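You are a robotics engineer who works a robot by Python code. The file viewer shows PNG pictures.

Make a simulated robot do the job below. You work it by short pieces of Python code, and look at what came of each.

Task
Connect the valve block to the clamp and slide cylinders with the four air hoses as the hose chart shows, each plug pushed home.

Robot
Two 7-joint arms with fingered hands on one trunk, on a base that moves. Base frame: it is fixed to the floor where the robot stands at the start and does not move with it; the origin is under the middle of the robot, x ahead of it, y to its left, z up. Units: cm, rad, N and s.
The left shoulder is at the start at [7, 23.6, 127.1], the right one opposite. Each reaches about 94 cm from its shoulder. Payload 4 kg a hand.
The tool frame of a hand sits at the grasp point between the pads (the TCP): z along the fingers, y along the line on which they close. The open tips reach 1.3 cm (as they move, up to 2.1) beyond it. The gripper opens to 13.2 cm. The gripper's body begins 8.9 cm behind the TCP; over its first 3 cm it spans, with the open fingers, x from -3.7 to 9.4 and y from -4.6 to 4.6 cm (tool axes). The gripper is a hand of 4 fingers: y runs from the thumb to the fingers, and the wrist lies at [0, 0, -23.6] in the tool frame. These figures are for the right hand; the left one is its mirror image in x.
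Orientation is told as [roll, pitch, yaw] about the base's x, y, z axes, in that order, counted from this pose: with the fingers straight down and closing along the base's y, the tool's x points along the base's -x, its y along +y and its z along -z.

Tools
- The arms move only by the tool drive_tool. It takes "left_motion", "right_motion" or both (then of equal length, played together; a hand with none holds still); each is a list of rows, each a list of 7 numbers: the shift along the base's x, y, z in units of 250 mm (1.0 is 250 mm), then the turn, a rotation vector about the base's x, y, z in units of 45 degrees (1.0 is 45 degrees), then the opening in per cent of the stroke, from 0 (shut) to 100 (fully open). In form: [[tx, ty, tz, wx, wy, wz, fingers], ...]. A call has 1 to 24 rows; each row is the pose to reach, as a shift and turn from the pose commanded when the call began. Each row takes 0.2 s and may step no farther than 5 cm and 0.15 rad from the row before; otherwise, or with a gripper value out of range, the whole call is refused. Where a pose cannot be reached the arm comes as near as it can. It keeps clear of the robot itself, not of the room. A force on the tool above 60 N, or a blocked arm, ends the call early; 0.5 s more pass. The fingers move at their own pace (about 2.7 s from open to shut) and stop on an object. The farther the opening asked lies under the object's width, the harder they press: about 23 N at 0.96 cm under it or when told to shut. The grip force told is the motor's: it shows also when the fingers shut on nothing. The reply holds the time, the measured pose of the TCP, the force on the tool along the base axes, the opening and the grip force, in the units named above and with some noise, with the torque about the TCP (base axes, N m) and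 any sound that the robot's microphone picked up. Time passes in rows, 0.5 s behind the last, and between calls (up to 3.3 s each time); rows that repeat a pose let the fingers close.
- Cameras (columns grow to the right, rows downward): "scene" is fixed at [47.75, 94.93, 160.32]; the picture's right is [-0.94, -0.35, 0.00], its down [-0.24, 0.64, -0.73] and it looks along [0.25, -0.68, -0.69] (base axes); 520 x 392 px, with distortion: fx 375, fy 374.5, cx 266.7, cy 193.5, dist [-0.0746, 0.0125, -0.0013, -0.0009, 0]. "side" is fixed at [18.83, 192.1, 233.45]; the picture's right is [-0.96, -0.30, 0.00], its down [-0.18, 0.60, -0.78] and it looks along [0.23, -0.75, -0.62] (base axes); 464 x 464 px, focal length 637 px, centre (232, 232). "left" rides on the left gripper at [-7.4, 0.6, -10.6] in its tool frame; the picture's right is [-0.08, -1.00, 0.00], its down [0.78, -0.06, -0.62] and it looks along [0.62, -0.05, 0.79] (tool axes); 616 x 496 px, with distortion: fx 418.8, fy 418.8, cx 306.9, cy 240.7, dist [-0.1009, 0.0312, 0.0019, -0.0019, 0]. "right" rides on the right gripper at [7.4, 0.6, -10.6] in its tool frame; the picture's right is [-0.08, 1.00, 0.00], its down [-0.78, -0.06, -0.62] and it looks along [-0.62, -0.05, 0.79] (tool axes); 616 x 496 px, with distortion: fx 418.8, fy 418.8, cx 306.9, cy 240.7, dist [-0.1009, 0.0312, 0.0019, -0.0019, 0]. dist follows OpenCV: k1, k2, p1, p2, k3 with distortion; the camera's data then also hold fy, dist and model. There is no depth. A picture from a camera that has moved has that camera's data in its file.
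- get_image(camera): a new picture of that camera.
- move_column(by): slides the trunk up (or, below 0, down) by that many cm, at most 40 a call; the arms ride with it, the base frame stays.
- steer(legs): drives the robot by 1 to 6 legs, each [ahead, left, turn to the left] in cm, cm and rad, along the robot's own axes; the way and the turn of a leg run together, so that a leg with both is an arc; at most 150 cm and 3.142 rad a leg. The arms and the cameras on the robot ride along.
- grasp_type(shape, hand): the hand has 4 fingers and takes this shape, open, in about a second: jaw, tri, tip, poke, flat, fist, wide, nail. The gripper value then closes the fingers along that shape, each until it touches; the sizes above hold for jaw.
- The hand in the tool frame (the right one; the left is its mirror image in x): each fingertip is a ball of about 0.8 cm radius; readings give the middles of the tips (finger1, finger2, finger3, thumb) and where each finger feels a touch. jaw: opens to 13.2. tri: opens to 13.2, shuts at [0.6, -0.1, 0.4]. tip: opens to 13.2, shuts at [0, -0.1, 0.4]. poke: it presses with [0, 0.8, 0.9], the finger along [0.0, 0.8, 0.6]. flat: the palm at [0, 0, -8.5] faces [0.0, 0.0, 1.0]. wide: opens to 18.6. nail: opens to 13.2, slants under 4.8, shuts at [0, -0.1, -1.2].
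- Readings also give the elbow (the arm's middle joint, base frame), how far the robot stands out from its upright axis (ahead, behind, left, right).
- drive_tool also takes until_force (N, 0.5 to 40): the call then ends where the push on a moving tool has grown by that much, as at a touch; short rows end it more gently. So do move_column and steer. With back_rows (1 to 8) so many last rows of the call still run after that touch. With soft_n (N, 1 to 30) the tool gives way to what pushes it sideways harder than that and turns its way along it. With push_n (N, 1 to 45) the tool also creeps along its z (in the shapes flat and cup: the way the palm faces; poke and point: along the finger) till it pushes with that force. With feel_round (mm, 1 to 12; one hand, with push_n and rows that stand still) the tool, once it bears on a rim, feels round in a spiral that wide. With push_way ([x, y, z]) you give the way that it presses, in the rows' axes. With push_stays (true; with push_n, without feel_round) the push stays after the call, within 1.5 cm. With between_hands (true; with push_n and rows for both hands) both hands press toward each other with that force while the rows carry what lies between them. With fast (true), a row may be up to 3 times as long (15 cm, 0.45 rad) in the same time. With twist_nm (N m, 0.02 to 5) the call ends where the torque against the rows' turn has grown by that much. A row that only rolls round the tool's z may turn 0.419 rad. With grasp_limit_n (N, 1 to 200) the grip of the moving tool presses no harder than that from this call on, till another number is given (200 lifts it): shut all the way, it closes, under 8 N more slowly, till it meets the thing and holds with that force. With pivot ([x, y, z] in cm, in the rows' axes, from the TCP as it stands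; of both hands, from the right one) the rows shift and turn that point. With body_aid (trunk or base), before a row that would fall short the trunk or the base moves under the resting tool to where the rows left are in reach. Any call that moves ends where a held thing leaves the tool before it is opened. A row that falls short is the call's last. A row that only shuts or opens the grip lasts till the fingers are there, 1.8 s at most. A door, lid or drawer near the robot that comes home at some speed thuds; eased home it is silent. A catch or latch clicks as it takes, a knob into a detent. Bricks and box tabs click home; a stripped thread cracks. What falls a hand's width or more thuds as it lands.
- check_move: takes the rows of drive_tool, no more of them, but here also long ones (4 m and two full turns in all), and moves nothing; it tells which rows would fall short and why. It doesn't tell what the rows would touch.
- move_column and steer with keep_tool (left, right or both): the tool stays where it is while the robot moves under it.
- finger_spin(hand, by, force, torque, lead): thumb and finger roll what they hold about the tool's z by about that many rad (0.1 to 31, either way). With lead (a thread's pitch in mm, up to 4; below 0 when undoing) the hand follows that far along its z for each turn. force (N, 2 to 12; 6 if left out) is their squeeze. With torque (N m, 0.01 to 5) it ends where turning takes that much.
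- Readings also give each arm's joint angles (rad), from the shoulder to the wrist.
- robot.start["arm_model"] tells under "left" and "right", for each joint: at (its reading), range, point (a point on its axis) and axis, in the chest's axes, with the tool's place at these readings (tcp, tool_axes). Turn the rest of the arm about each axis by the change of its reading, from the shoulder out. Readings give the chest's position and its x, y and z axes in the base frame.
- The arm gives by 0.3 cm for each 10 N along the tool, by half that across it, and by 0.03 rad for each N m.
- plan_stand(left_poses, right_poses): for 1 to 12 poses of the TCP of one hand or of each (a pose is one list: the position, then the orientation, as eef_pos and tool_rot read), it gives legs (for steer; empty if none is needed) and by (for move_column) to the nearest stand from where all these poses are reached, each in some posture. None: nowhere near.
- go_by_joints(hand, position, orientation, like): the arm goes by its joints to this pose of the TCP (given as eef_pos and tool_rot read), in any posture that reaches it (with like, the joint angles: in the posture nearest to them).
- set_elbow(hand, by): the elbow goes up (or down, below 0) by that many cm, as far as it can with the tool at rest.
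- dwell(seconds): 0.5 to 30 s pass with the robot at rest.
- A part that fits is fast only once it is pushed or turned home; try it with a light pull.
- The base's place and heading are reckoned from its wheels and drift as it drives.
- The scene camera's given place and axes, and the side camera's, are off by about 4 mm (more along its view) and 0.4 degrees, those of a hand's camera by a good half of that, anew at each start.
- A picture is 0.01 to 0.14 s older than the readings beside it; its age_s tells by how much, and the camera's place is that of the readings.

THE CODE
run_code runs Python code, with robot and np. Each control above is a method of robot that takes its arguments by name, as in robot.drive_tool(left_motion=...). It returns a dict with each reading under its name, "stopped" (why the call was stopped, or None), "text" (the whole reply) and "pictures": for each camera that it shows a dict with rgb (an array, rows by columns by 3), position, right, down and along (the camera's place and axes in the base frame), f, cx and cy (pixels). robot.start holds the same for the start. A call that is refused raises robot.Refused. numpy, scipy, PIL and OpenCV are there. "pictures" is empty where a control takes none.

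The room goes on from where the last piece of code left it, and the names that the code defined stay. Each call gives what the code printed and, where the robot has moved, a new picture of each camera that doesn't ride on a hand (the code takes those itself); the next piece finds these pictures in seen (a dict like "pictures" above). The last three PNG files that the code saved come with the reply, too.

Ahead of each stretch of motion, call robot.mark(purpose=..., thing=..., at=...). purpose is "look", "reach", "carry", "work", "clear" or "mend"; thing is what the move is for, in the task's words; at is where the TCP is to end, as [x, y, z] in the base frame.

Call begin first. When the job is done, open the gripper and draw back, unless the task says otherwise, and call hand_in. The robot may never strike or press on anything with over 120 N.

Request:
begin()

```text
The code runs in /workdir/runs/start0.
time_s: 0.0
left_eef_pos: [44.71, 28.94, 111.75]
left_tool_rot: [-0.001, 0.0, -0.001]
left_ft_force: [-0.9, 0.1, 0.3]
left_wrist_torque: [0.01, 0.02, 0.0]
left_finger_gap: 13.17
left_gripper_force: 0.1
left_shape: jaw
left_fingertips: [[-2.34, 7.42, 0.56], [0.03, 7.39, 0.54], [2.27, 7.41, 0.57], [-0.07, -7.62, 0.36]]
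left_joint angles: [-0.365, 2.499, 0.456, 2.131, -0.96, 0.635, -1.979]
left_elbow: [19.61, 43.34, 153.08]
right_eef_pos: [40.61, -6.38, 114.96]
right_tool_rot: [-0.001, 0.002, 0.001]
right_ft_force: [0.4, 0.6, 0.3]
right_wrist_torque: [-0.02, 0.02, 0.01]
right_finger_gap: 13.19
right_gripper_force: 0.1
right_shape: jaw
right_fingertips: [[2.26, 7.37, 0.51], [-0.01, 7.4, 0.45], [-2.3, 7.42, 0.51], [0.05, -7.54, 0.33]]
right_joint angles: [2.194, 0.421, -1.641, 2.063, -1.459, 0.586, 1.656]
right_elbow: [33.81, -34.94, 146.25]
trunk travel left (down, up): [-75.0, 19.0]
robot x, y, heading: [0.01, 0.25, 0.004]
stands out: [54.8, 28.8, 51.4, 41.0]
chest position: [0.43, -0.02, 127.02]
chest axes: [[1.0, 0.0, -0.003], [0.0, 1.0, -0.0007], [0.003, 0.0007, 1.0]]
at 0 s; pictures: scene, side
```

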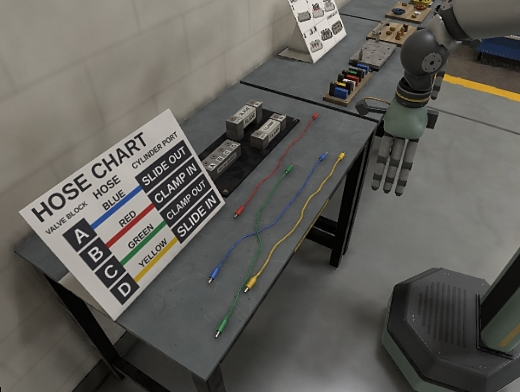

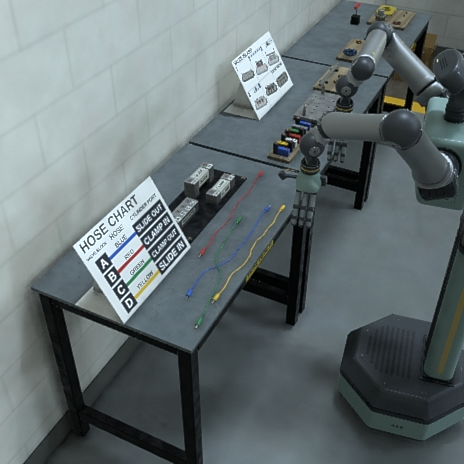

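```python
from PIL import Image
import cv2, json
print(robot.start.keys())
for k,v in robot.start['pictures'].items():
    print(k,{a:b for a,b in v.items() if a!='rgb'})
def save(p,name,s=2,crop=None):
    im=Image.fromarray(p['rgb'])
    if crop: im=im.crop(crop)
    im=im.resize((int(im.width*s),int(im.height*s)),Image.LANCZOS); im.save(name)
S0=robot.start['pictures']
save(S0['scene'],'a.png',3)
r=robot.get_image(camera='left'); print(r.keys())
L0=r['pictures']['left']
r=robot.get_image(camera='right'); R0=r['pictures']['right']
save(L0,'b.png',2);save(R0,'c.png',2)
print({a:b for a,b in L0.items() if a!='rgb'})
print({a:b for a,b in R0.items() if a!='rgb'})
print(robot.start['arm_model'])
```

```text
dict_keys(['stopped', 'text', 'time_s', 'left_eef_pos', 'left_tool_rot', 'left_ft_force', 'left_wrist_torque', 'left_finger_gap', 'left_gripper_force', 'left_shape', 'left_fingertips', 'left_joint angles', 'left_elbow', 'right_eef_pos', 'right_tool_rot', 'right_ft_force', 'right_wrist_torque', 'right_finger_gap', 'right_gripper_force', 'right_shape', 'right_fingertips', 'right_joint angles', 'right_elbow', 'trunk travel left (down, up)', 'robot x, y, heading', 'stands out', 'chest position', 'chest axes', 'pictures', 'arm_model'])
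scene {'position': array([ 47.75,  94.93, 160.32]), 'right': array([-0.9364, -0.351 ,  0.    ]), 'down': array([-0.2416,  0.6446, -0.7253]), 'along': array([ 0.2546, -0.6792, -0.6884]), 'f': 375.0, 'cx': 266.7, 'cy': 193.5, 'fy': 374.5, 'dist': array([-0.0746,  0.0125, -0.0013, -0.0009,  0.    ]), 'model': 'radial', 'age_s': 0.11}
right {'position': array([ 33.35,  -5.69, 125.67]), 'right': array([ 7.870e-02,  9.969e-01, -3.000e-04]), 'down': array([ 0.7853, -0.0618,  0.6159]), 'along': array([ 0.614 , -0.0488, -0.7878]), 'f': 418.8, 'cx': 306.9, 'cy': 240.7, 'fy': 418.8, 'dist': array([-0.1009,  0.0312,  0.0019, -0.0019,  0.    ]), 'model': 'radial', 'age_s': 0.043}
left {'position': array([ 52.08,  29.49, 122.35]), 'right': array([ 7.72e-02, -9.97e-01, -3.00e-04]), 'down': array([-0.7838, -0.061 ,  0.6181]), 'along': array([-0.6162, -0.0474, -0.7862]), 'f': 418.8, 'cx': 306.9, 'cy': 240.7, 'fy': 418.8, 'dist': array([-0.1009,  0.0312,  0.0019, -0.0019,  0.    ]), 'model': 'radial', 'age_s': 0.021}
side {'position': array([ 18.83, 192.1 , 233.45]), 'right': array([-0.9554, -0.2954,  0.    ]), 'down': array([-0.1843,  0.596 , -0.7815]), 'along': array([ 0.2308, -0.7467, -0.6239]), 'f': 637.4, 'cx': 232.0, 'cy': 232.0, 'age_s': 0.068}
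dict_keys(['stopped', 'text', 'taken', 'pictures'])
{'position': array([ 52.08,  29.49, 122.35]), 'right': array([ 7.72e-02, -9.97e-01, -3.00e-04]), 'down': array([-0.7838, -0.061 ,  0.6181]), 'along': array([-0.6162, -0.0474, -0.7862]), 'f': 418.8, 'cx': 306.9, 'cy': 240.7, 'fy': 418.8, 'dist': array([-0.1009,  0.0312,  0.0019, -0.0019,  0.    ]), 'model': 'radial', 'age_s': 0.021}
{'position': array([ 33.35,  -5.69, 125.67]), 'right': array([ 7.870e-02,  9.969e-01, -3.000e-04]), 'down': array([ 0.7853, -0.0618,  0.6159]), 'along': array([ 0.614 , -0.0488, -0.7878]), 'f': 418.8, 'cx': 306.9, 'cy': 240.7, 'fy': 418.8, 'dist': array([-0.1009,  0.0312,  0.0019, -0.0019,  0.    ]), 'model': 'radial', 'age_s': 0.043}
{'left': {'at': [-0.36425, 2.49984, 0.45571, 2.13035, -0.9608, 0.6353, -1.97973], 'range': [[-1.15192, 2.96706], [-0.40143, 2.56563], [-2.56563, 2.56563], [0.03491, 2.51327], [-1.46608, 1.46608], [-2.00713, 2.00713], [-3.00197, 3.00197]], 'point': [[6.62, 16.13, 0.06], [6.62, 23.46, 0.06], [9.57, 29.69, 7.88], [19.38, 43.13, 25.88], [39.63, 26.87, 14.92], [43.94, 28.73, 8.62], [43.97, 28.73, 3.12]], 'axis': [[0.0, -1.0, -0.0007], [0.9354, 0.0003, -0.3535], [-0.2831, -0.5981, -0.7497], [0.2217, 0.7198, -0.6579], [-0.7353, -0.3197, -0.5976], [-0.3979, 0.9174, -0.0012], [-0.0052, -0.0009, 1.0]], 'slides': [False, False, False, False, False, False, False], 'tcp': [44.06, 28.75, -15.01], 'tool_axes': [[-1.0, -0.0003, -0.0052], [-0.0003, 1.0, 0.0009], [0.0052, 0.0009, -1.0]]}, 'right': {'at': [2.19475, 0.4215, -1.64113, 2.06385, -1.45979, 0.58713, 1.65579], 'range': [[-1.15192, 2.96706], [-0.40143, 2.56563], [-2.56563, 2.56563], [0.03491, 2.51327], [-1.46608, 1.46608], [-2.00713, 2.00713], [-3.00197, 3.00197]], 'point': [[6.62, -16.32, 0.04], [6.62, -23.64, 0.03], [14.32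, -27.91, 5.61], [33.45, -35.01, 19.19], [35.42, -6.9, 18.37], [39.79, -6.53, 11.86], [39.81, -6.53, 6.36]], 'axis': [[0.0, -1.0, -0.0007], [0.5867, 0.0006, -0.8098], [0.7389, -0.4095, 0.5351], [-0.562, 0.0635, 0.8247], [0.8269, 0.07, 0.558], [-0.0844, 0.9964, 0.0001], [0.0049, 0.0005, -1.0]], 'slides': [False, False, False, False, False, False, False], 'tcp': [39.9, -6.52, -11.78], 'tool_axes': [[-1.0, 0.0005, -0.0049], [0.0005, 1.0, 0.0005], [0.0049, 0.0005, -1.0]]}}
at 0 s; pictures: a.png, b.png, c.png
```

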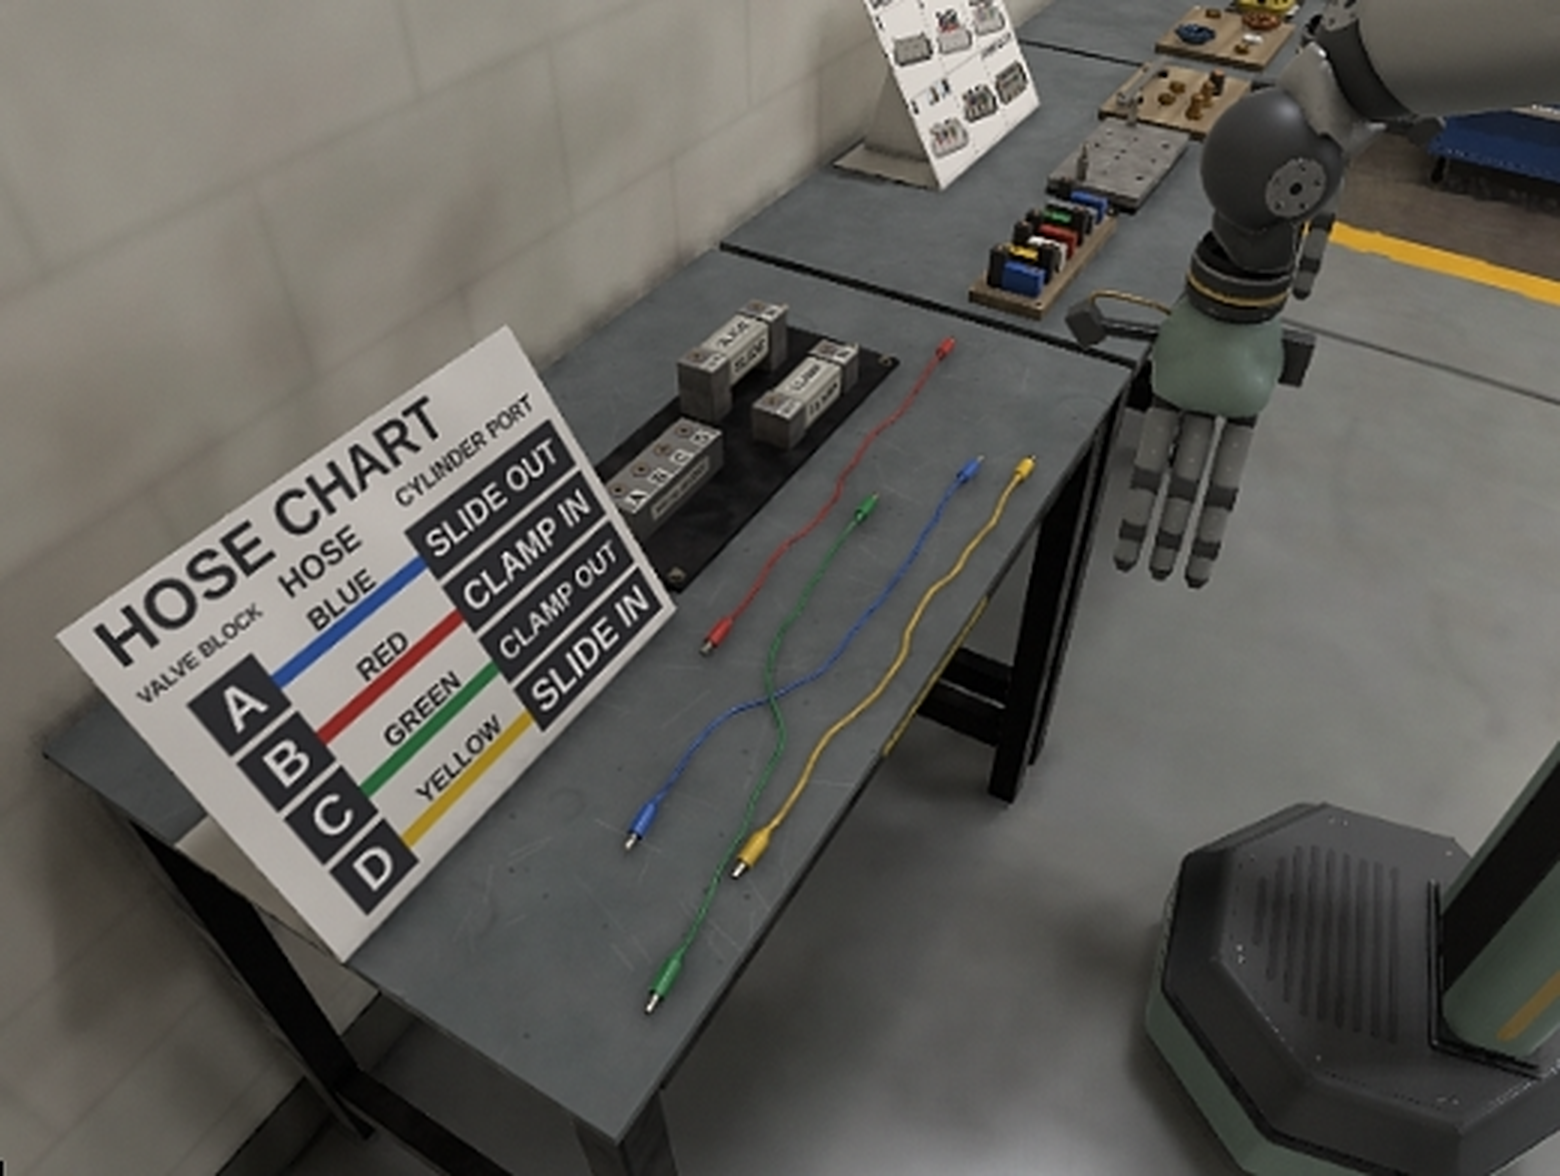

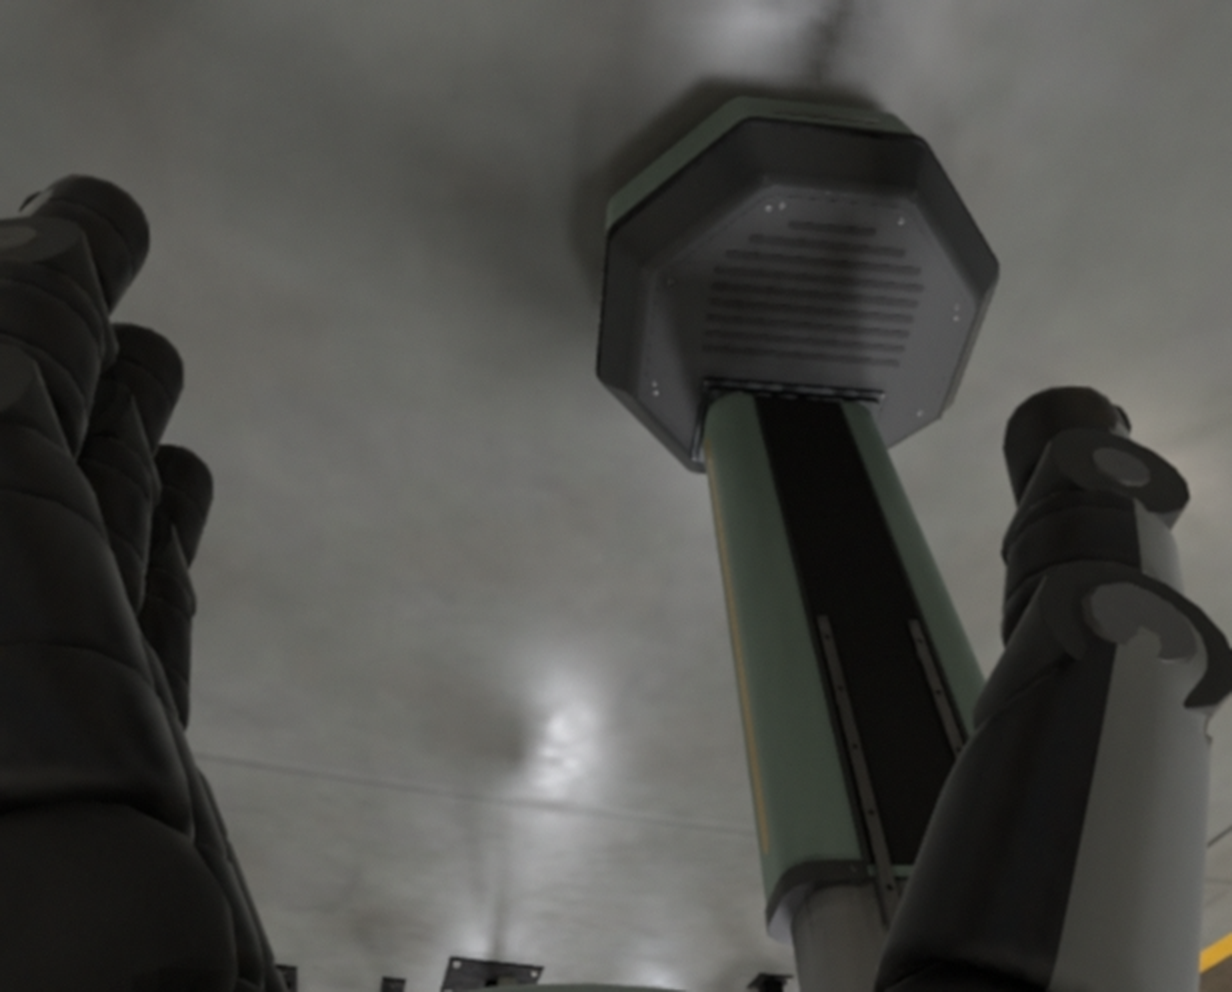

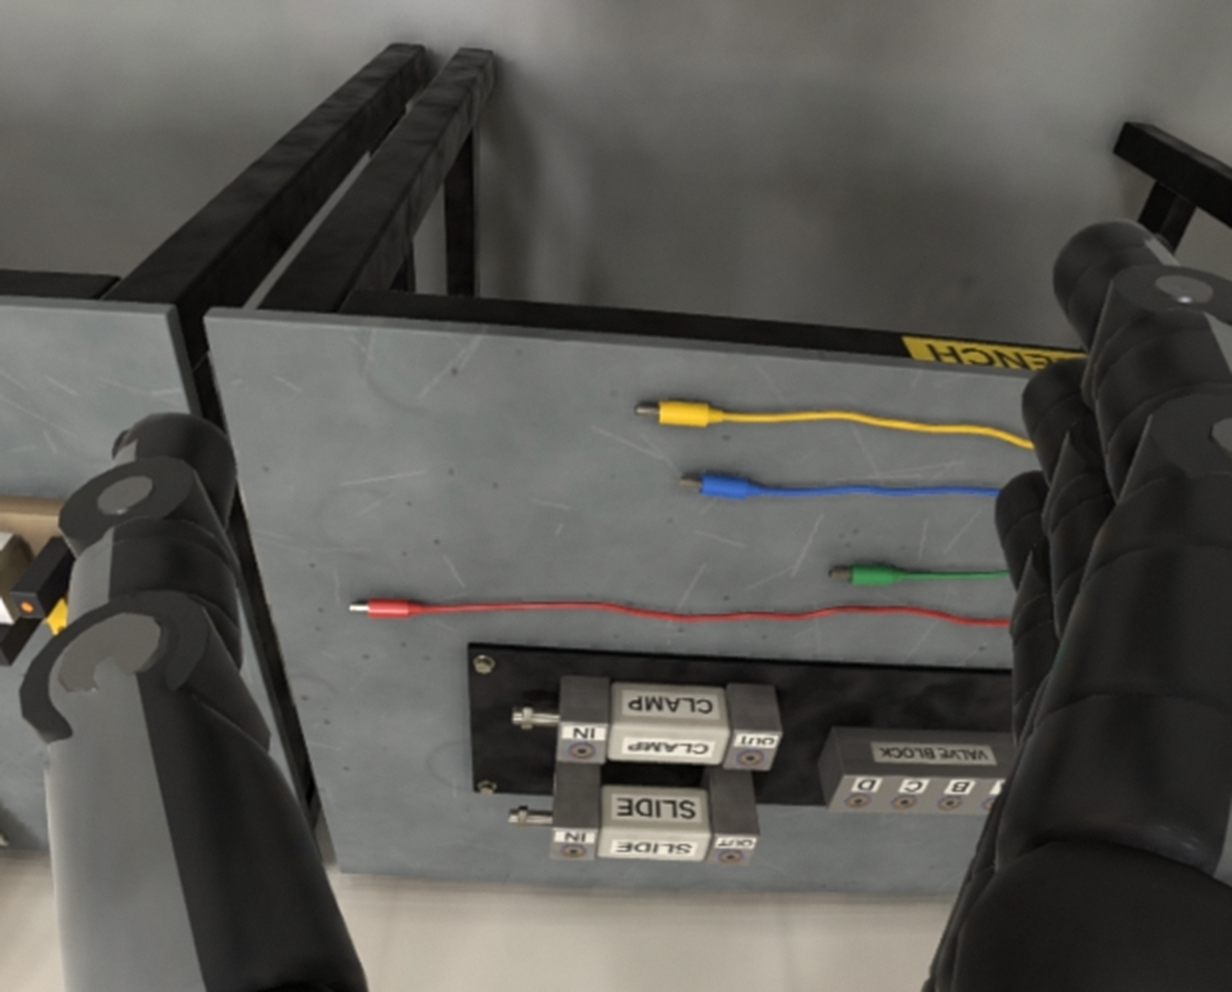

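```python
def K(p): return np.array([[p['f'],0,p['cx']],[0,p.get('fy',p['f']),p['cy']],[0,0,1.]])
def Rm(p): return np.array([p['right'],p['down'],p['along']],float)
def ray(p,uv):
    d=p.get('dist',np.zeros(5))
    n=cv2.undistortPoints(np.array([[uv]],float),K(p),np.array(d,float))[0,0]
    v=Rm(p).T@np.array([n[0],n[1],1.]); return np.array(p['position'],float),v/np.linalg.norm(v)
def proj(p,X):
    X=np.atleast_2d(np.array(X,float)); c=(X-p['position'])@Rm(p).T
    d=p.get('dist',np.zeros(5))
    uv,_=cv2.projectPoints(c,np.zeros(3),np.zeros(3),K(p),np.array(d,float)); return uv[:,0,:].squeeze()
def onz(p,uv,z):
    o,v=ray(p,uv); return o+v*(z-o[2])/v[2]
def tri(*obs):
    A=np.zeros((3,3));b=np.zeros(3)
    for p,uv in obs:
        o,v=ray(p,uv);M=np.eye(3)-np.outer(v,v);A+=M;b+=M@o
    X=np.linalg.solve(A,b)
    return X,[np.round(proj(p,X)-np.array(uv),1) for p,uv in obs]
from PIL import ImageDraw
def zoom(p,box,name,s=6,grid=10,pts=None,gain=1):
    x0,y0,x1,y1=box
    a=p['rgb']
    if gain!=1: a=(255*(a/255.)**(1/gain)).astype(np.uint8)
    im=Image.fromarray(a).crop(box).resize(((x1-x0)*s,(y1-y0)*s),Image.BICUBIC)
    d=ImageDraw.Draw(im)
    if grid:
        for x in range((x0//grid+1)*grid,x1,grid):
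            X=(x-x0+.5)*s; d.line([X,0,X,8],fill=(255,255,0)); d.text((X+2,8),str(x),fill=(255,255,0))
        for y in range((y0//grid+1)*grid,y1,grid):
            Y=(y-y0+.5)*s; d.line([0,Y,8,Y],fill=(255,255,0)); d.text((10,Y-4),str(y),fill=(255,255,0))
    if pts is not None:
        for u,v in np.atleast_2d(pts):
            X=(u-x0+.5)*s;Y=(v-y0+.5)*s
            d.line([X-5,Y,X+5,Y],fill=(255,0,255));d.line([X,Y-5,X,Y+5],fill=(255,0,255))
    im.save(name)
zoom(S0['scene'],(190,85,360,210),'a.png',8)
zoom(R0,(220,310,520,445),'b.png',5)
zoom(S0['side'],(160,150,300,270),'c.png',9)
np.set_printoptions(precision=2,suppress=True,linewidth=150)
```

```text
at 0 s; pictures: a.png, b.png, c.png
```

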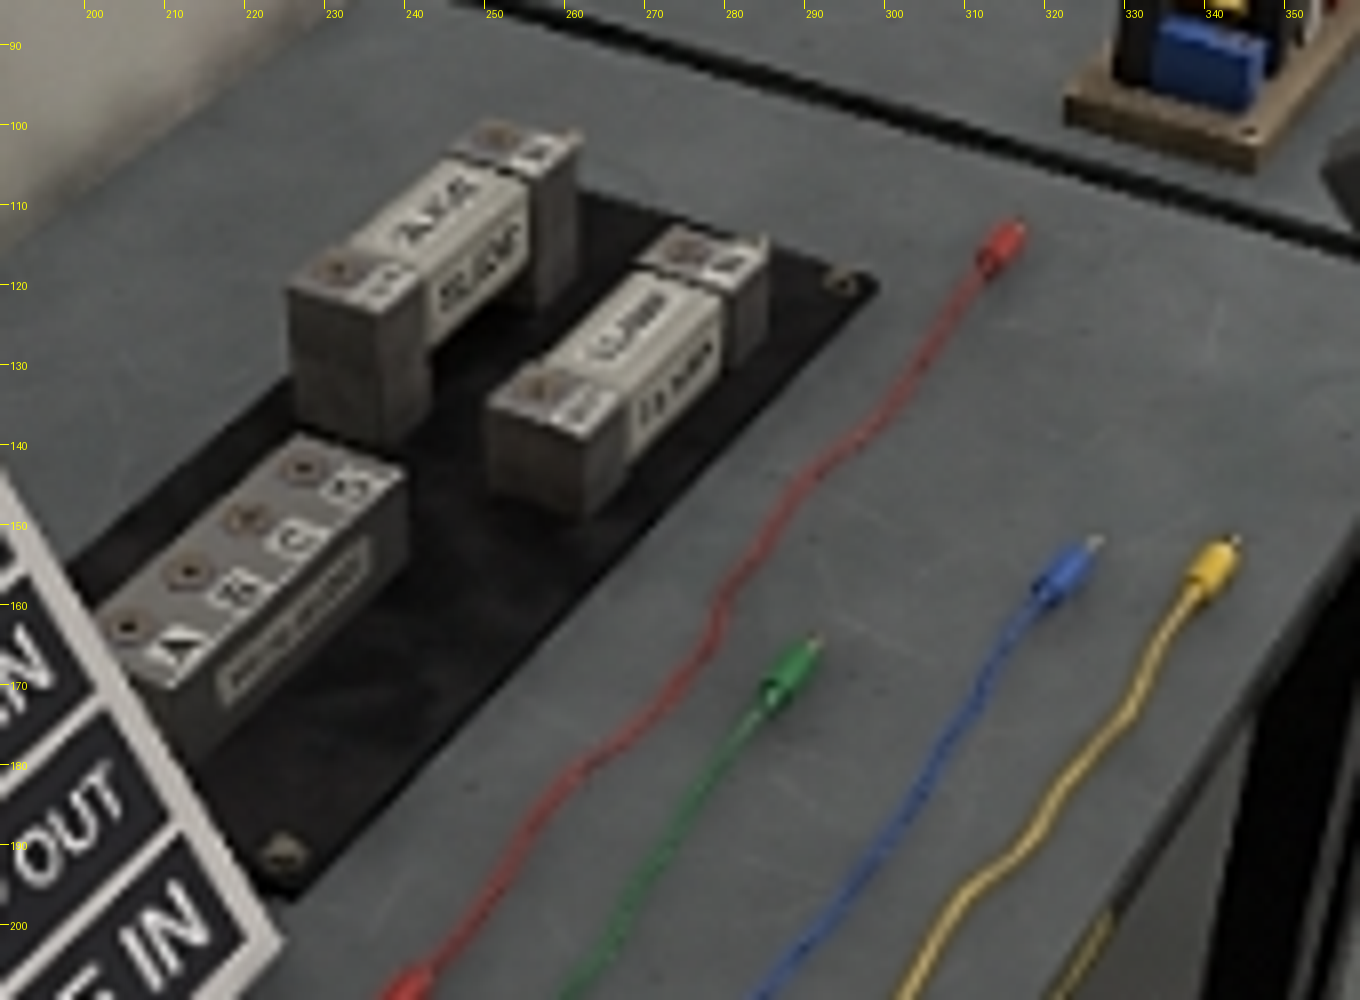

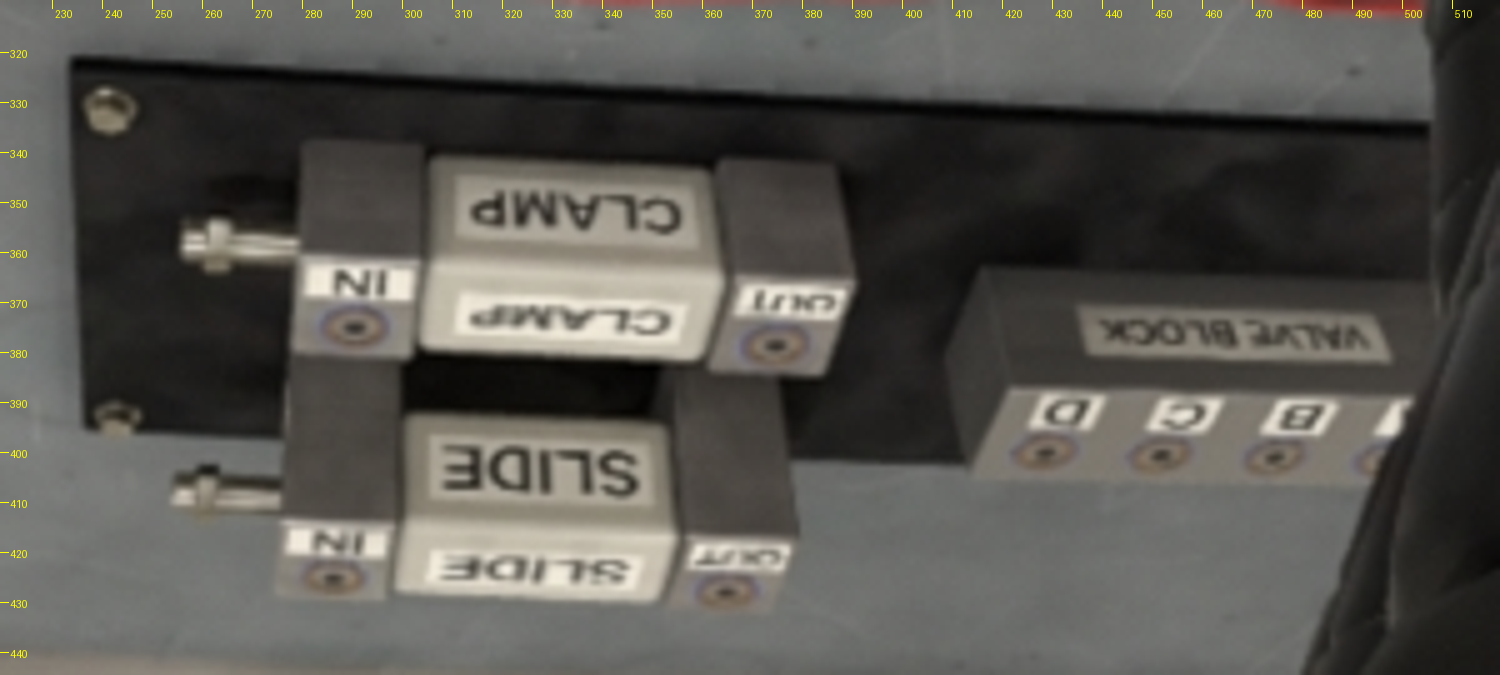

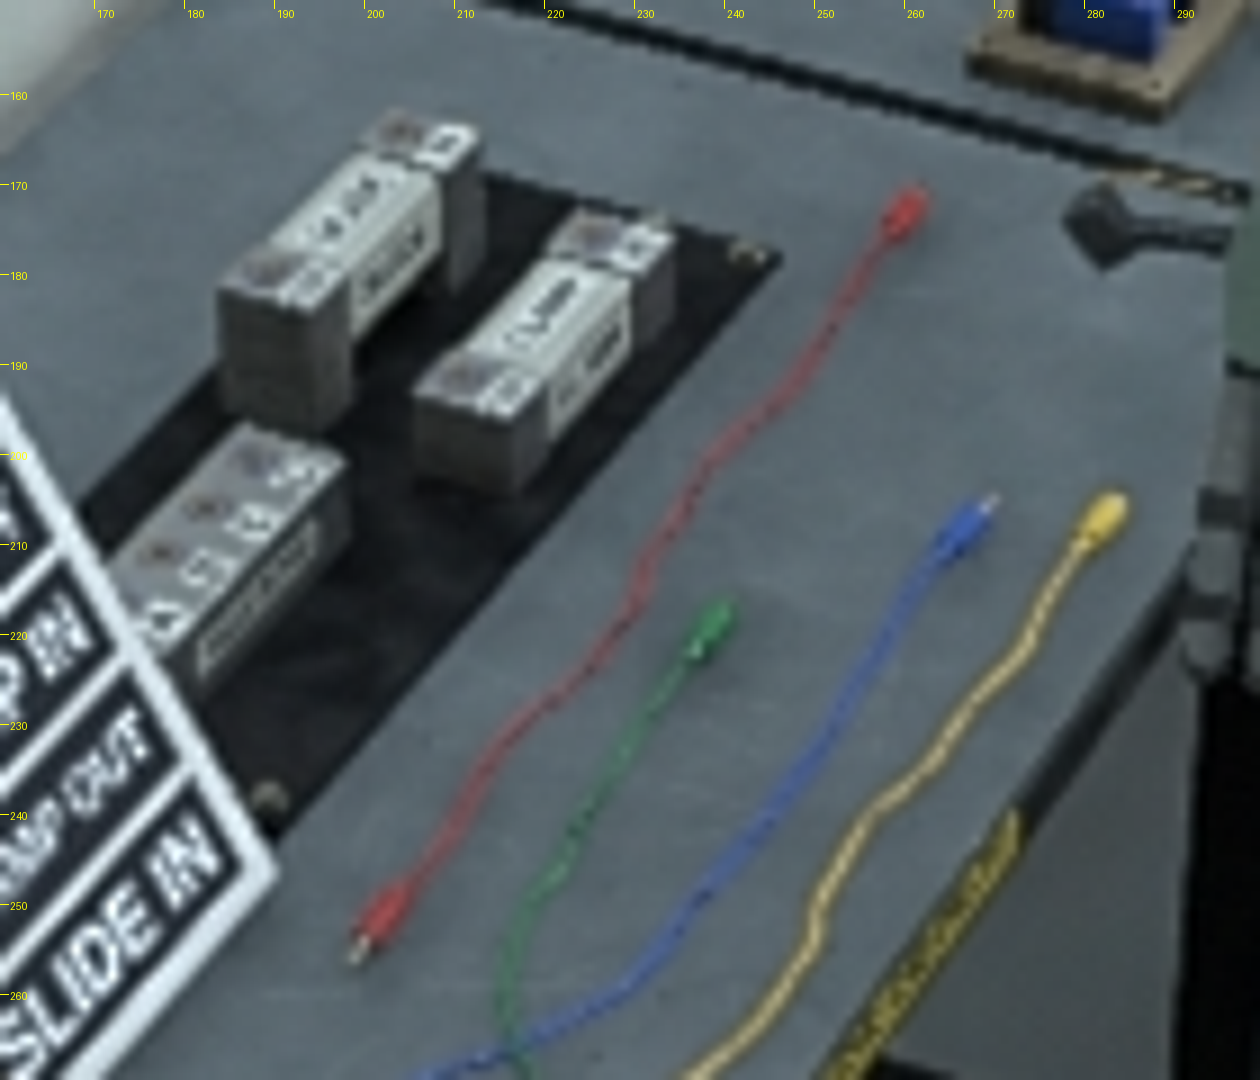

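```python
def px(x0,y0,s): return lambda X,Y:(x0+X/s-.5,y0+Y/s-.5)
a=px(190,85,8);b=px(220,310,5);c=px(160,150,9)
SC=S0['scene'];SD=S0['side']
P0={}
for n,u,v in [('SI',a(496,138),b(333,579)),('SO',a(339,268),b(726,592)),('CI',a(685,249),b(354,327)),('CO',a(541,386),b(774,345)),('D',a(303,467),b(1045,453)),('C',a(247,518),b(1161,456)),('B',a(189,570),b(1275,457)),('bolt',a(840,281),b(110,110)),('corner',a(880,286),b(72,58))]:
    X,e=tri((SC,u),(R0,v));P0[n]=X;print(n,X,e)
print(onz(SC,a(128,625),P0['B'][2]))
zoom(R0,(160,185,510,325),'a.png',4)
zoom(SC,(195,190,300,345),'b.png',7)
zoom(SD,(175,240,260,340),'c.png',10)
```

```text
SI [ 94.21 -13.66  93.18] [array([-0.1, -0.3]), array([ 0.2, -0.8])]
SO [96.3  -1.57 93.11] [array([-0.1, -0.2]), array([ 0.1, -0.6])]
CI [ 84.78 -12.1   90.48] [array([-0.1, -0.4]), array([ 0.3, -1. ])]
CO [86.74 -0.03 90.52] [array([-0.1, -0.3]), array([ 0.2, -0.8])]
D [93.41  8.61 90.6 ] [array([-0.1, -0.3]), array([ 0.1, -0.7])]
C [94.07 12.36 90.57] [array([-0.2, -0.4]), array([ 0.2, -0.8])]
B [94.69 16.1  90.55] [array([-0.1, -0.3]), array([ 0.1, -0.6])]
bolt [ 79.63 -18.74  86.2 ] [array([-0.3, -0.7]), array([ 0.6, -1.8])]
corner [ 77.94 -19.61  85.73] [array([-0.2, -0.5]), array([ 0.4, -1.4])]
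[95.22 19.99 90.55]
at 0 s; pictures: a.png, b.png, c.png
```

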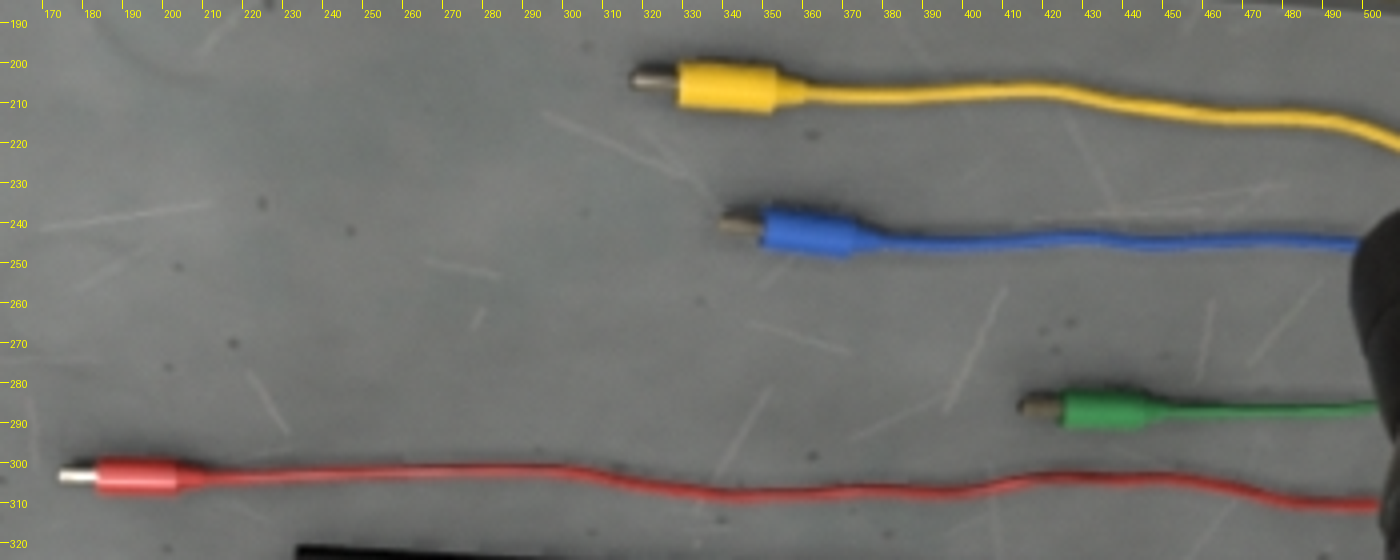

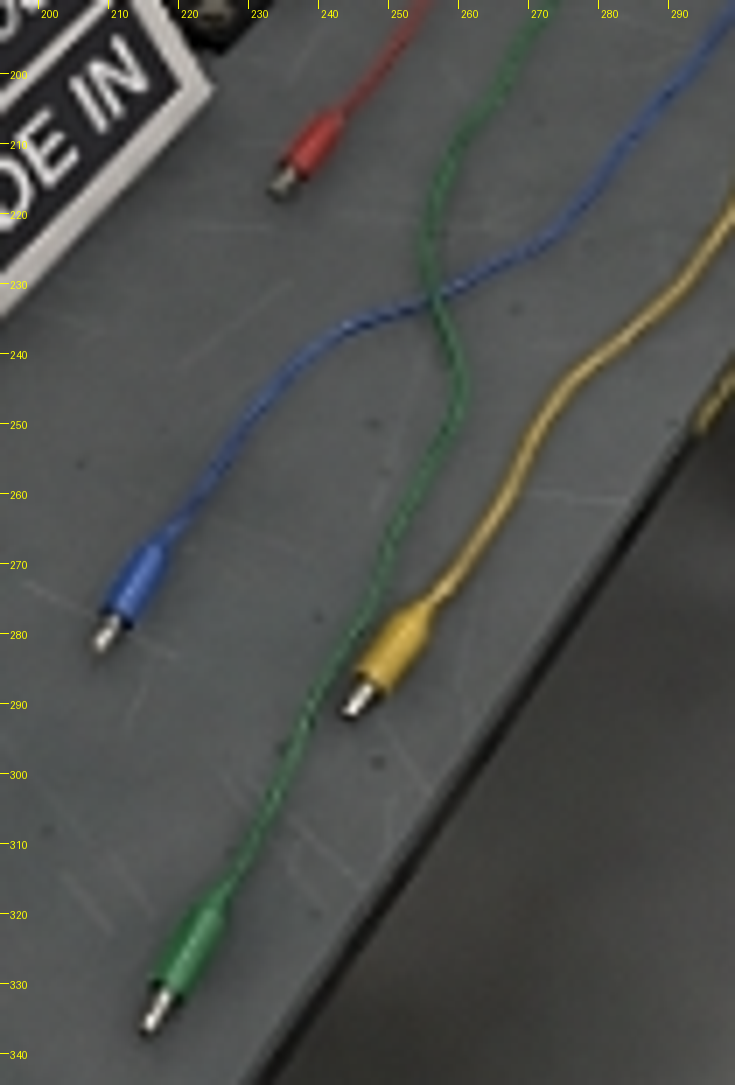

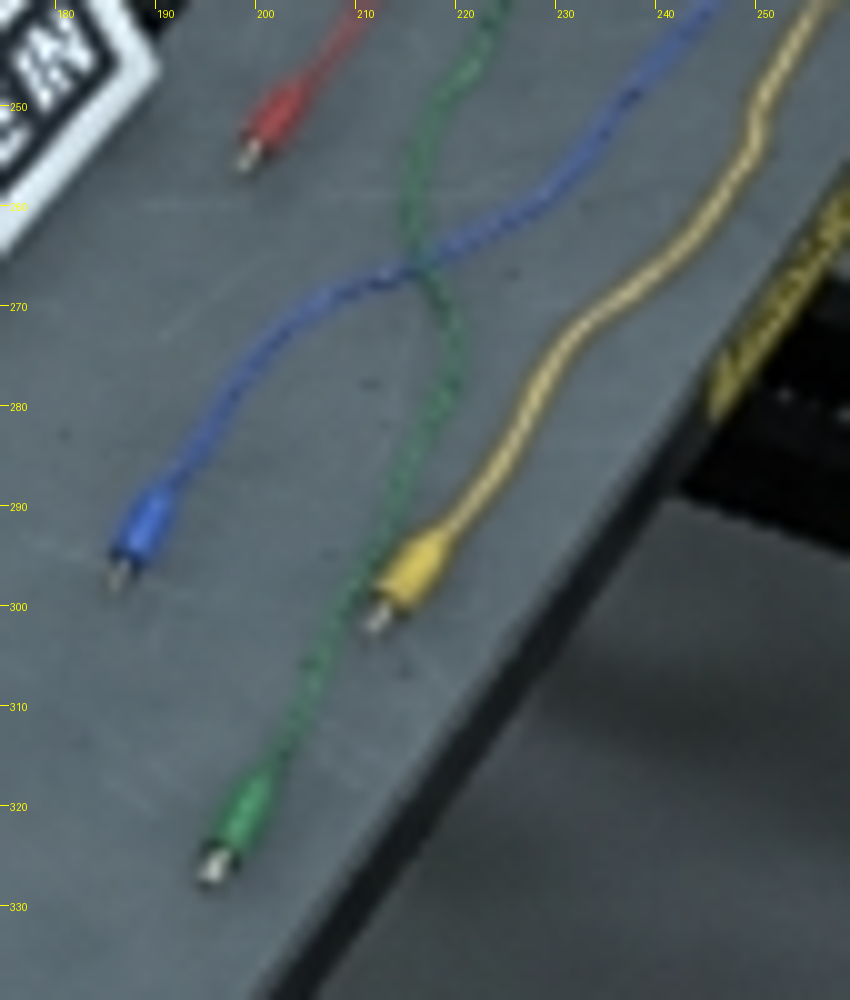

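```python
a=px(190,85,8);r=px(160,185,4);s=px(195,190,7);d=px(175,240,10)
for n,u,v in [('Yc',a(1213,567),r(727,88)),('Bc',a(1065,567),r(808,233)),('Gc',a(791,673),r(1103,410)),('Rc',a(1002,245),r(136,476))]:
    X,e=tri((SC,u),(R0,v));print(n,X,e)
z=85.8
for n,t,f,b,bb in [('Y',(630,78),(680,83),(775,91),(805,93)),('B',(718,223),(763,228),(853,239),(880,241)),('G',(1018,405),(1063,408),(1143,412),(1168,412)),('R',(60,475),(97,476),(177,478),(203,479))]:
    Q=[onz(R0,r(*q),z) for q in (t,f,b,bb)]
    print(n,np.array(Q).round(2).tolist(),[round(np.linalg.norm(Q[i+1]-Q[i]),2) for i in range(3)])
print('dia',np.linalg.norm(np.cross(ray(R0,r(727,63))[1],ray(R0,r(727,110))[1]))*np.linalg.norm(onz(R0,r(727,88),z)-R0['position']))
print('dia',np.linalg.norm(np.cross(ray(R0,r(655,67))[1],ray(R0,r(655,92))[1]))*np.linalg.norm(onz(R0,r(727,88),z)-R0['position']))
for n,t,f,b in [('R',(274,193),(293,168),(335,118)),('B',(98,648),(115,615),(152,552)),('Y',(346,714),(372,685),(418,618)),('G',(146,1033),(167,987),(207,915))]:
    Q=[onz(SC,s(*q),z) for q in (t,f,b)]
    print(n,np.array(Q).round(2).tolist(),[round(np.linalg.norm(Q[i+1]-Q[i]),2) for i in range(2)])
print('cross',onz(SC,s(437,296),85.4))
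# chart corners
f3=px(0,0,3)
for n,u,v in [('TL',f3(57,635),(72,244)),('TR',f3(506,325),(150.5,177)),('BR',f3(677,608),(190,246.5)),('BL',f3(343,961),(124,322))]:
    print(n,tri((SC,u),(SD,v)))
for n,u in [('front right',f3(1131,366)),('front left',f3(617,1140)),('back left',f3(42,748)),('back right',f3(720,250))]:
    print(n,onz(SC,u,85))
```

```text
Yc [59.22 -3.8  86.13] [array([-0.6, -0.7]), array([ 0.6, -2.7])]
Bc [64.74 -1.55 86.15] [array([-0.4, -0.5]), array([ 0.4, -1.6])]
Gc [73.16  8.36 85.89] [array([-0.5, -0.7]), array([ 0.5, -1.9])]
Rc [ 73.48 -24.3   86.19] [array([-0.2, -0.5]), array([ 0.5, -1.5])]
Y [[59.26, -6.6, 85.8], [59.53, -5.2, 85.8], [60.01, -2.51, 85.8], [60.14, -1.65, 85.8]] [np.float64(1.43), np.float64(2.73), np.float64(0.87)]
B [[64.66, -4.29, 85.8], [64.96, -2.93, 85.8], [65.6, -0.19, 85.8], [65.74, 0.64, 85.8]] [np.float64(1.39), np.float64(2.81), np.float64(0.84)]
G [[73.12, 5.46, 85.8], [73.39, 7.0, 85.8], [73.82, 9.75, 85.8], [73.89, 10.61, 85.8]] [np.float64(1.56), np.float64(2.78), np.float64(0.86)]
R [[73.93, -27.28, 85.8], [74.06, -25.99, 85.8], [74.36, -23.22, 85.8], [74.47, -22.33, 85.8]] [np.float64(1.29), np.float64(2.79), np.float64(0.9)]
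dia 1.334851820781859
dia 0.7111454443891695
R [[80.44, 33.25, 85.8], [80.29, 31.77, 85.8], [79.83, 28.67, 85.8]] [np.float64(1.49), np.float64(3.13)]
B [[77.46, 54.18, 85.8], [77.51, 52.81, 85.8], [77.47, 50.06, 85.8]] [np.float64(1.37), np.float64(2.75)]
Y [[68.78, 53.57, 85.8], [68.41, 52.27, 85.8], [67.97, 49.32, 85.8]] [np.float64(1.36), np.float64(2.98)]
G [[70.06, 65.74, 85.8], [70.11, 64.2, 85.8], [69.98, 61.63, 85.8]] [np.float64(1.54), np.float64(2.57)]
cross [72.73 35.59 85.4 ]
TL (array([106.78,  67.5 , 112.47]), [array([-1. , -2.8]), array([0.6, 1.8])])
TR (array([ 98.57,  27.89, 113.01]), [array([ 0.2, -0.8]), array([-0.1,  0.6])])
BR (array([84.01, 30.97, 88.39]), [array([-0.7, -0.7]), array([0.6, 0.5])])
BL (array([91.22, 70.9 , 88.  ]), [array([-0.8, -0.7]), array([0.6, 0.5])])
front right [ 51.14 -29.91  85.  ]
front left [68.32 74.04 85.  ]
back left [129.82  63.39  85.  ]
back right [110.61 -39.69  85.  ]
at 0 s; pictures: none, as the robot has not moved
```

```python
robot.mark(purpose='reach',thing='air hose plug',at=[40.6,-6.4,115])
st=robot.grasp_type(shape='tip',hand='right')
print(st['text'])
R1=robot.get_image(camera='right')['pictures']['right']
zoom(R1,(0,0,616,496),'a.png',2,50,gain=1.5)
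```

```text
time_s: 0.9
left_eef_pos: [44.7, 28.9, 111.76]
left_tool_rot: [-0.002, 0.001, -0.001]
left_ft_force: [0.0, -0.2, -0.8]
left_wrist_torque: [0.01, 0.01, 0.01]
left_finger_gap: 13.17
left_gripper_force: 0.0
left_shape: jaw
left_fingertips: [[-2.34, 7.42, 0.56], [0.03, 7.39, 0.54], [2.27, 7.41, 0.57], [-0.07, -7.62, 0.36]]
left_joint angles: [-0.365, 2.499, 0.456, 2.129, -0.96, 0.637, -1.979]
left_elbow: [20.02, 43.25, 152.95]
right_eef_pos: [40.62, -6.41, 114.93]
right_tool_rot: [-0.001, 0.002, 0.001]
right_ft_force: [-0.3, -0.2, 0.4]
right_wrist_torque: [-0.03, 0.01, 0.01]
right_finger_gap: 13.2
right_gripper_force: 0.1
right_shape: tip
right_fingertips: [[2.32, 10.1, -0.97], [-0.01, 7.4, 0.45], [-2.28, 10.03, -0.99], [-0.03, -7.56, 0.37]]
right_joint angles: [2.194, 0.421, -1.642, 2.063, -1.461, 0.588, 1.655]
right_elbow: [33.93, -35.03, 146.23]
trunk travel left (down, up): [-75.0, 19.0]
robot x, y, heading: [0.01, 0.25, 0.004]
stands out: [54.8, 28.8, 51.4, 41.0]
chest position: [0.44, -0.02, 127.02]
chest axes: [[1.0, 0.0, -0.003], [0.0, 1.0, -0.0007], [0.003, 0.0007, 1.0]]
at 1 s; pictures: scene, side, a.png
```

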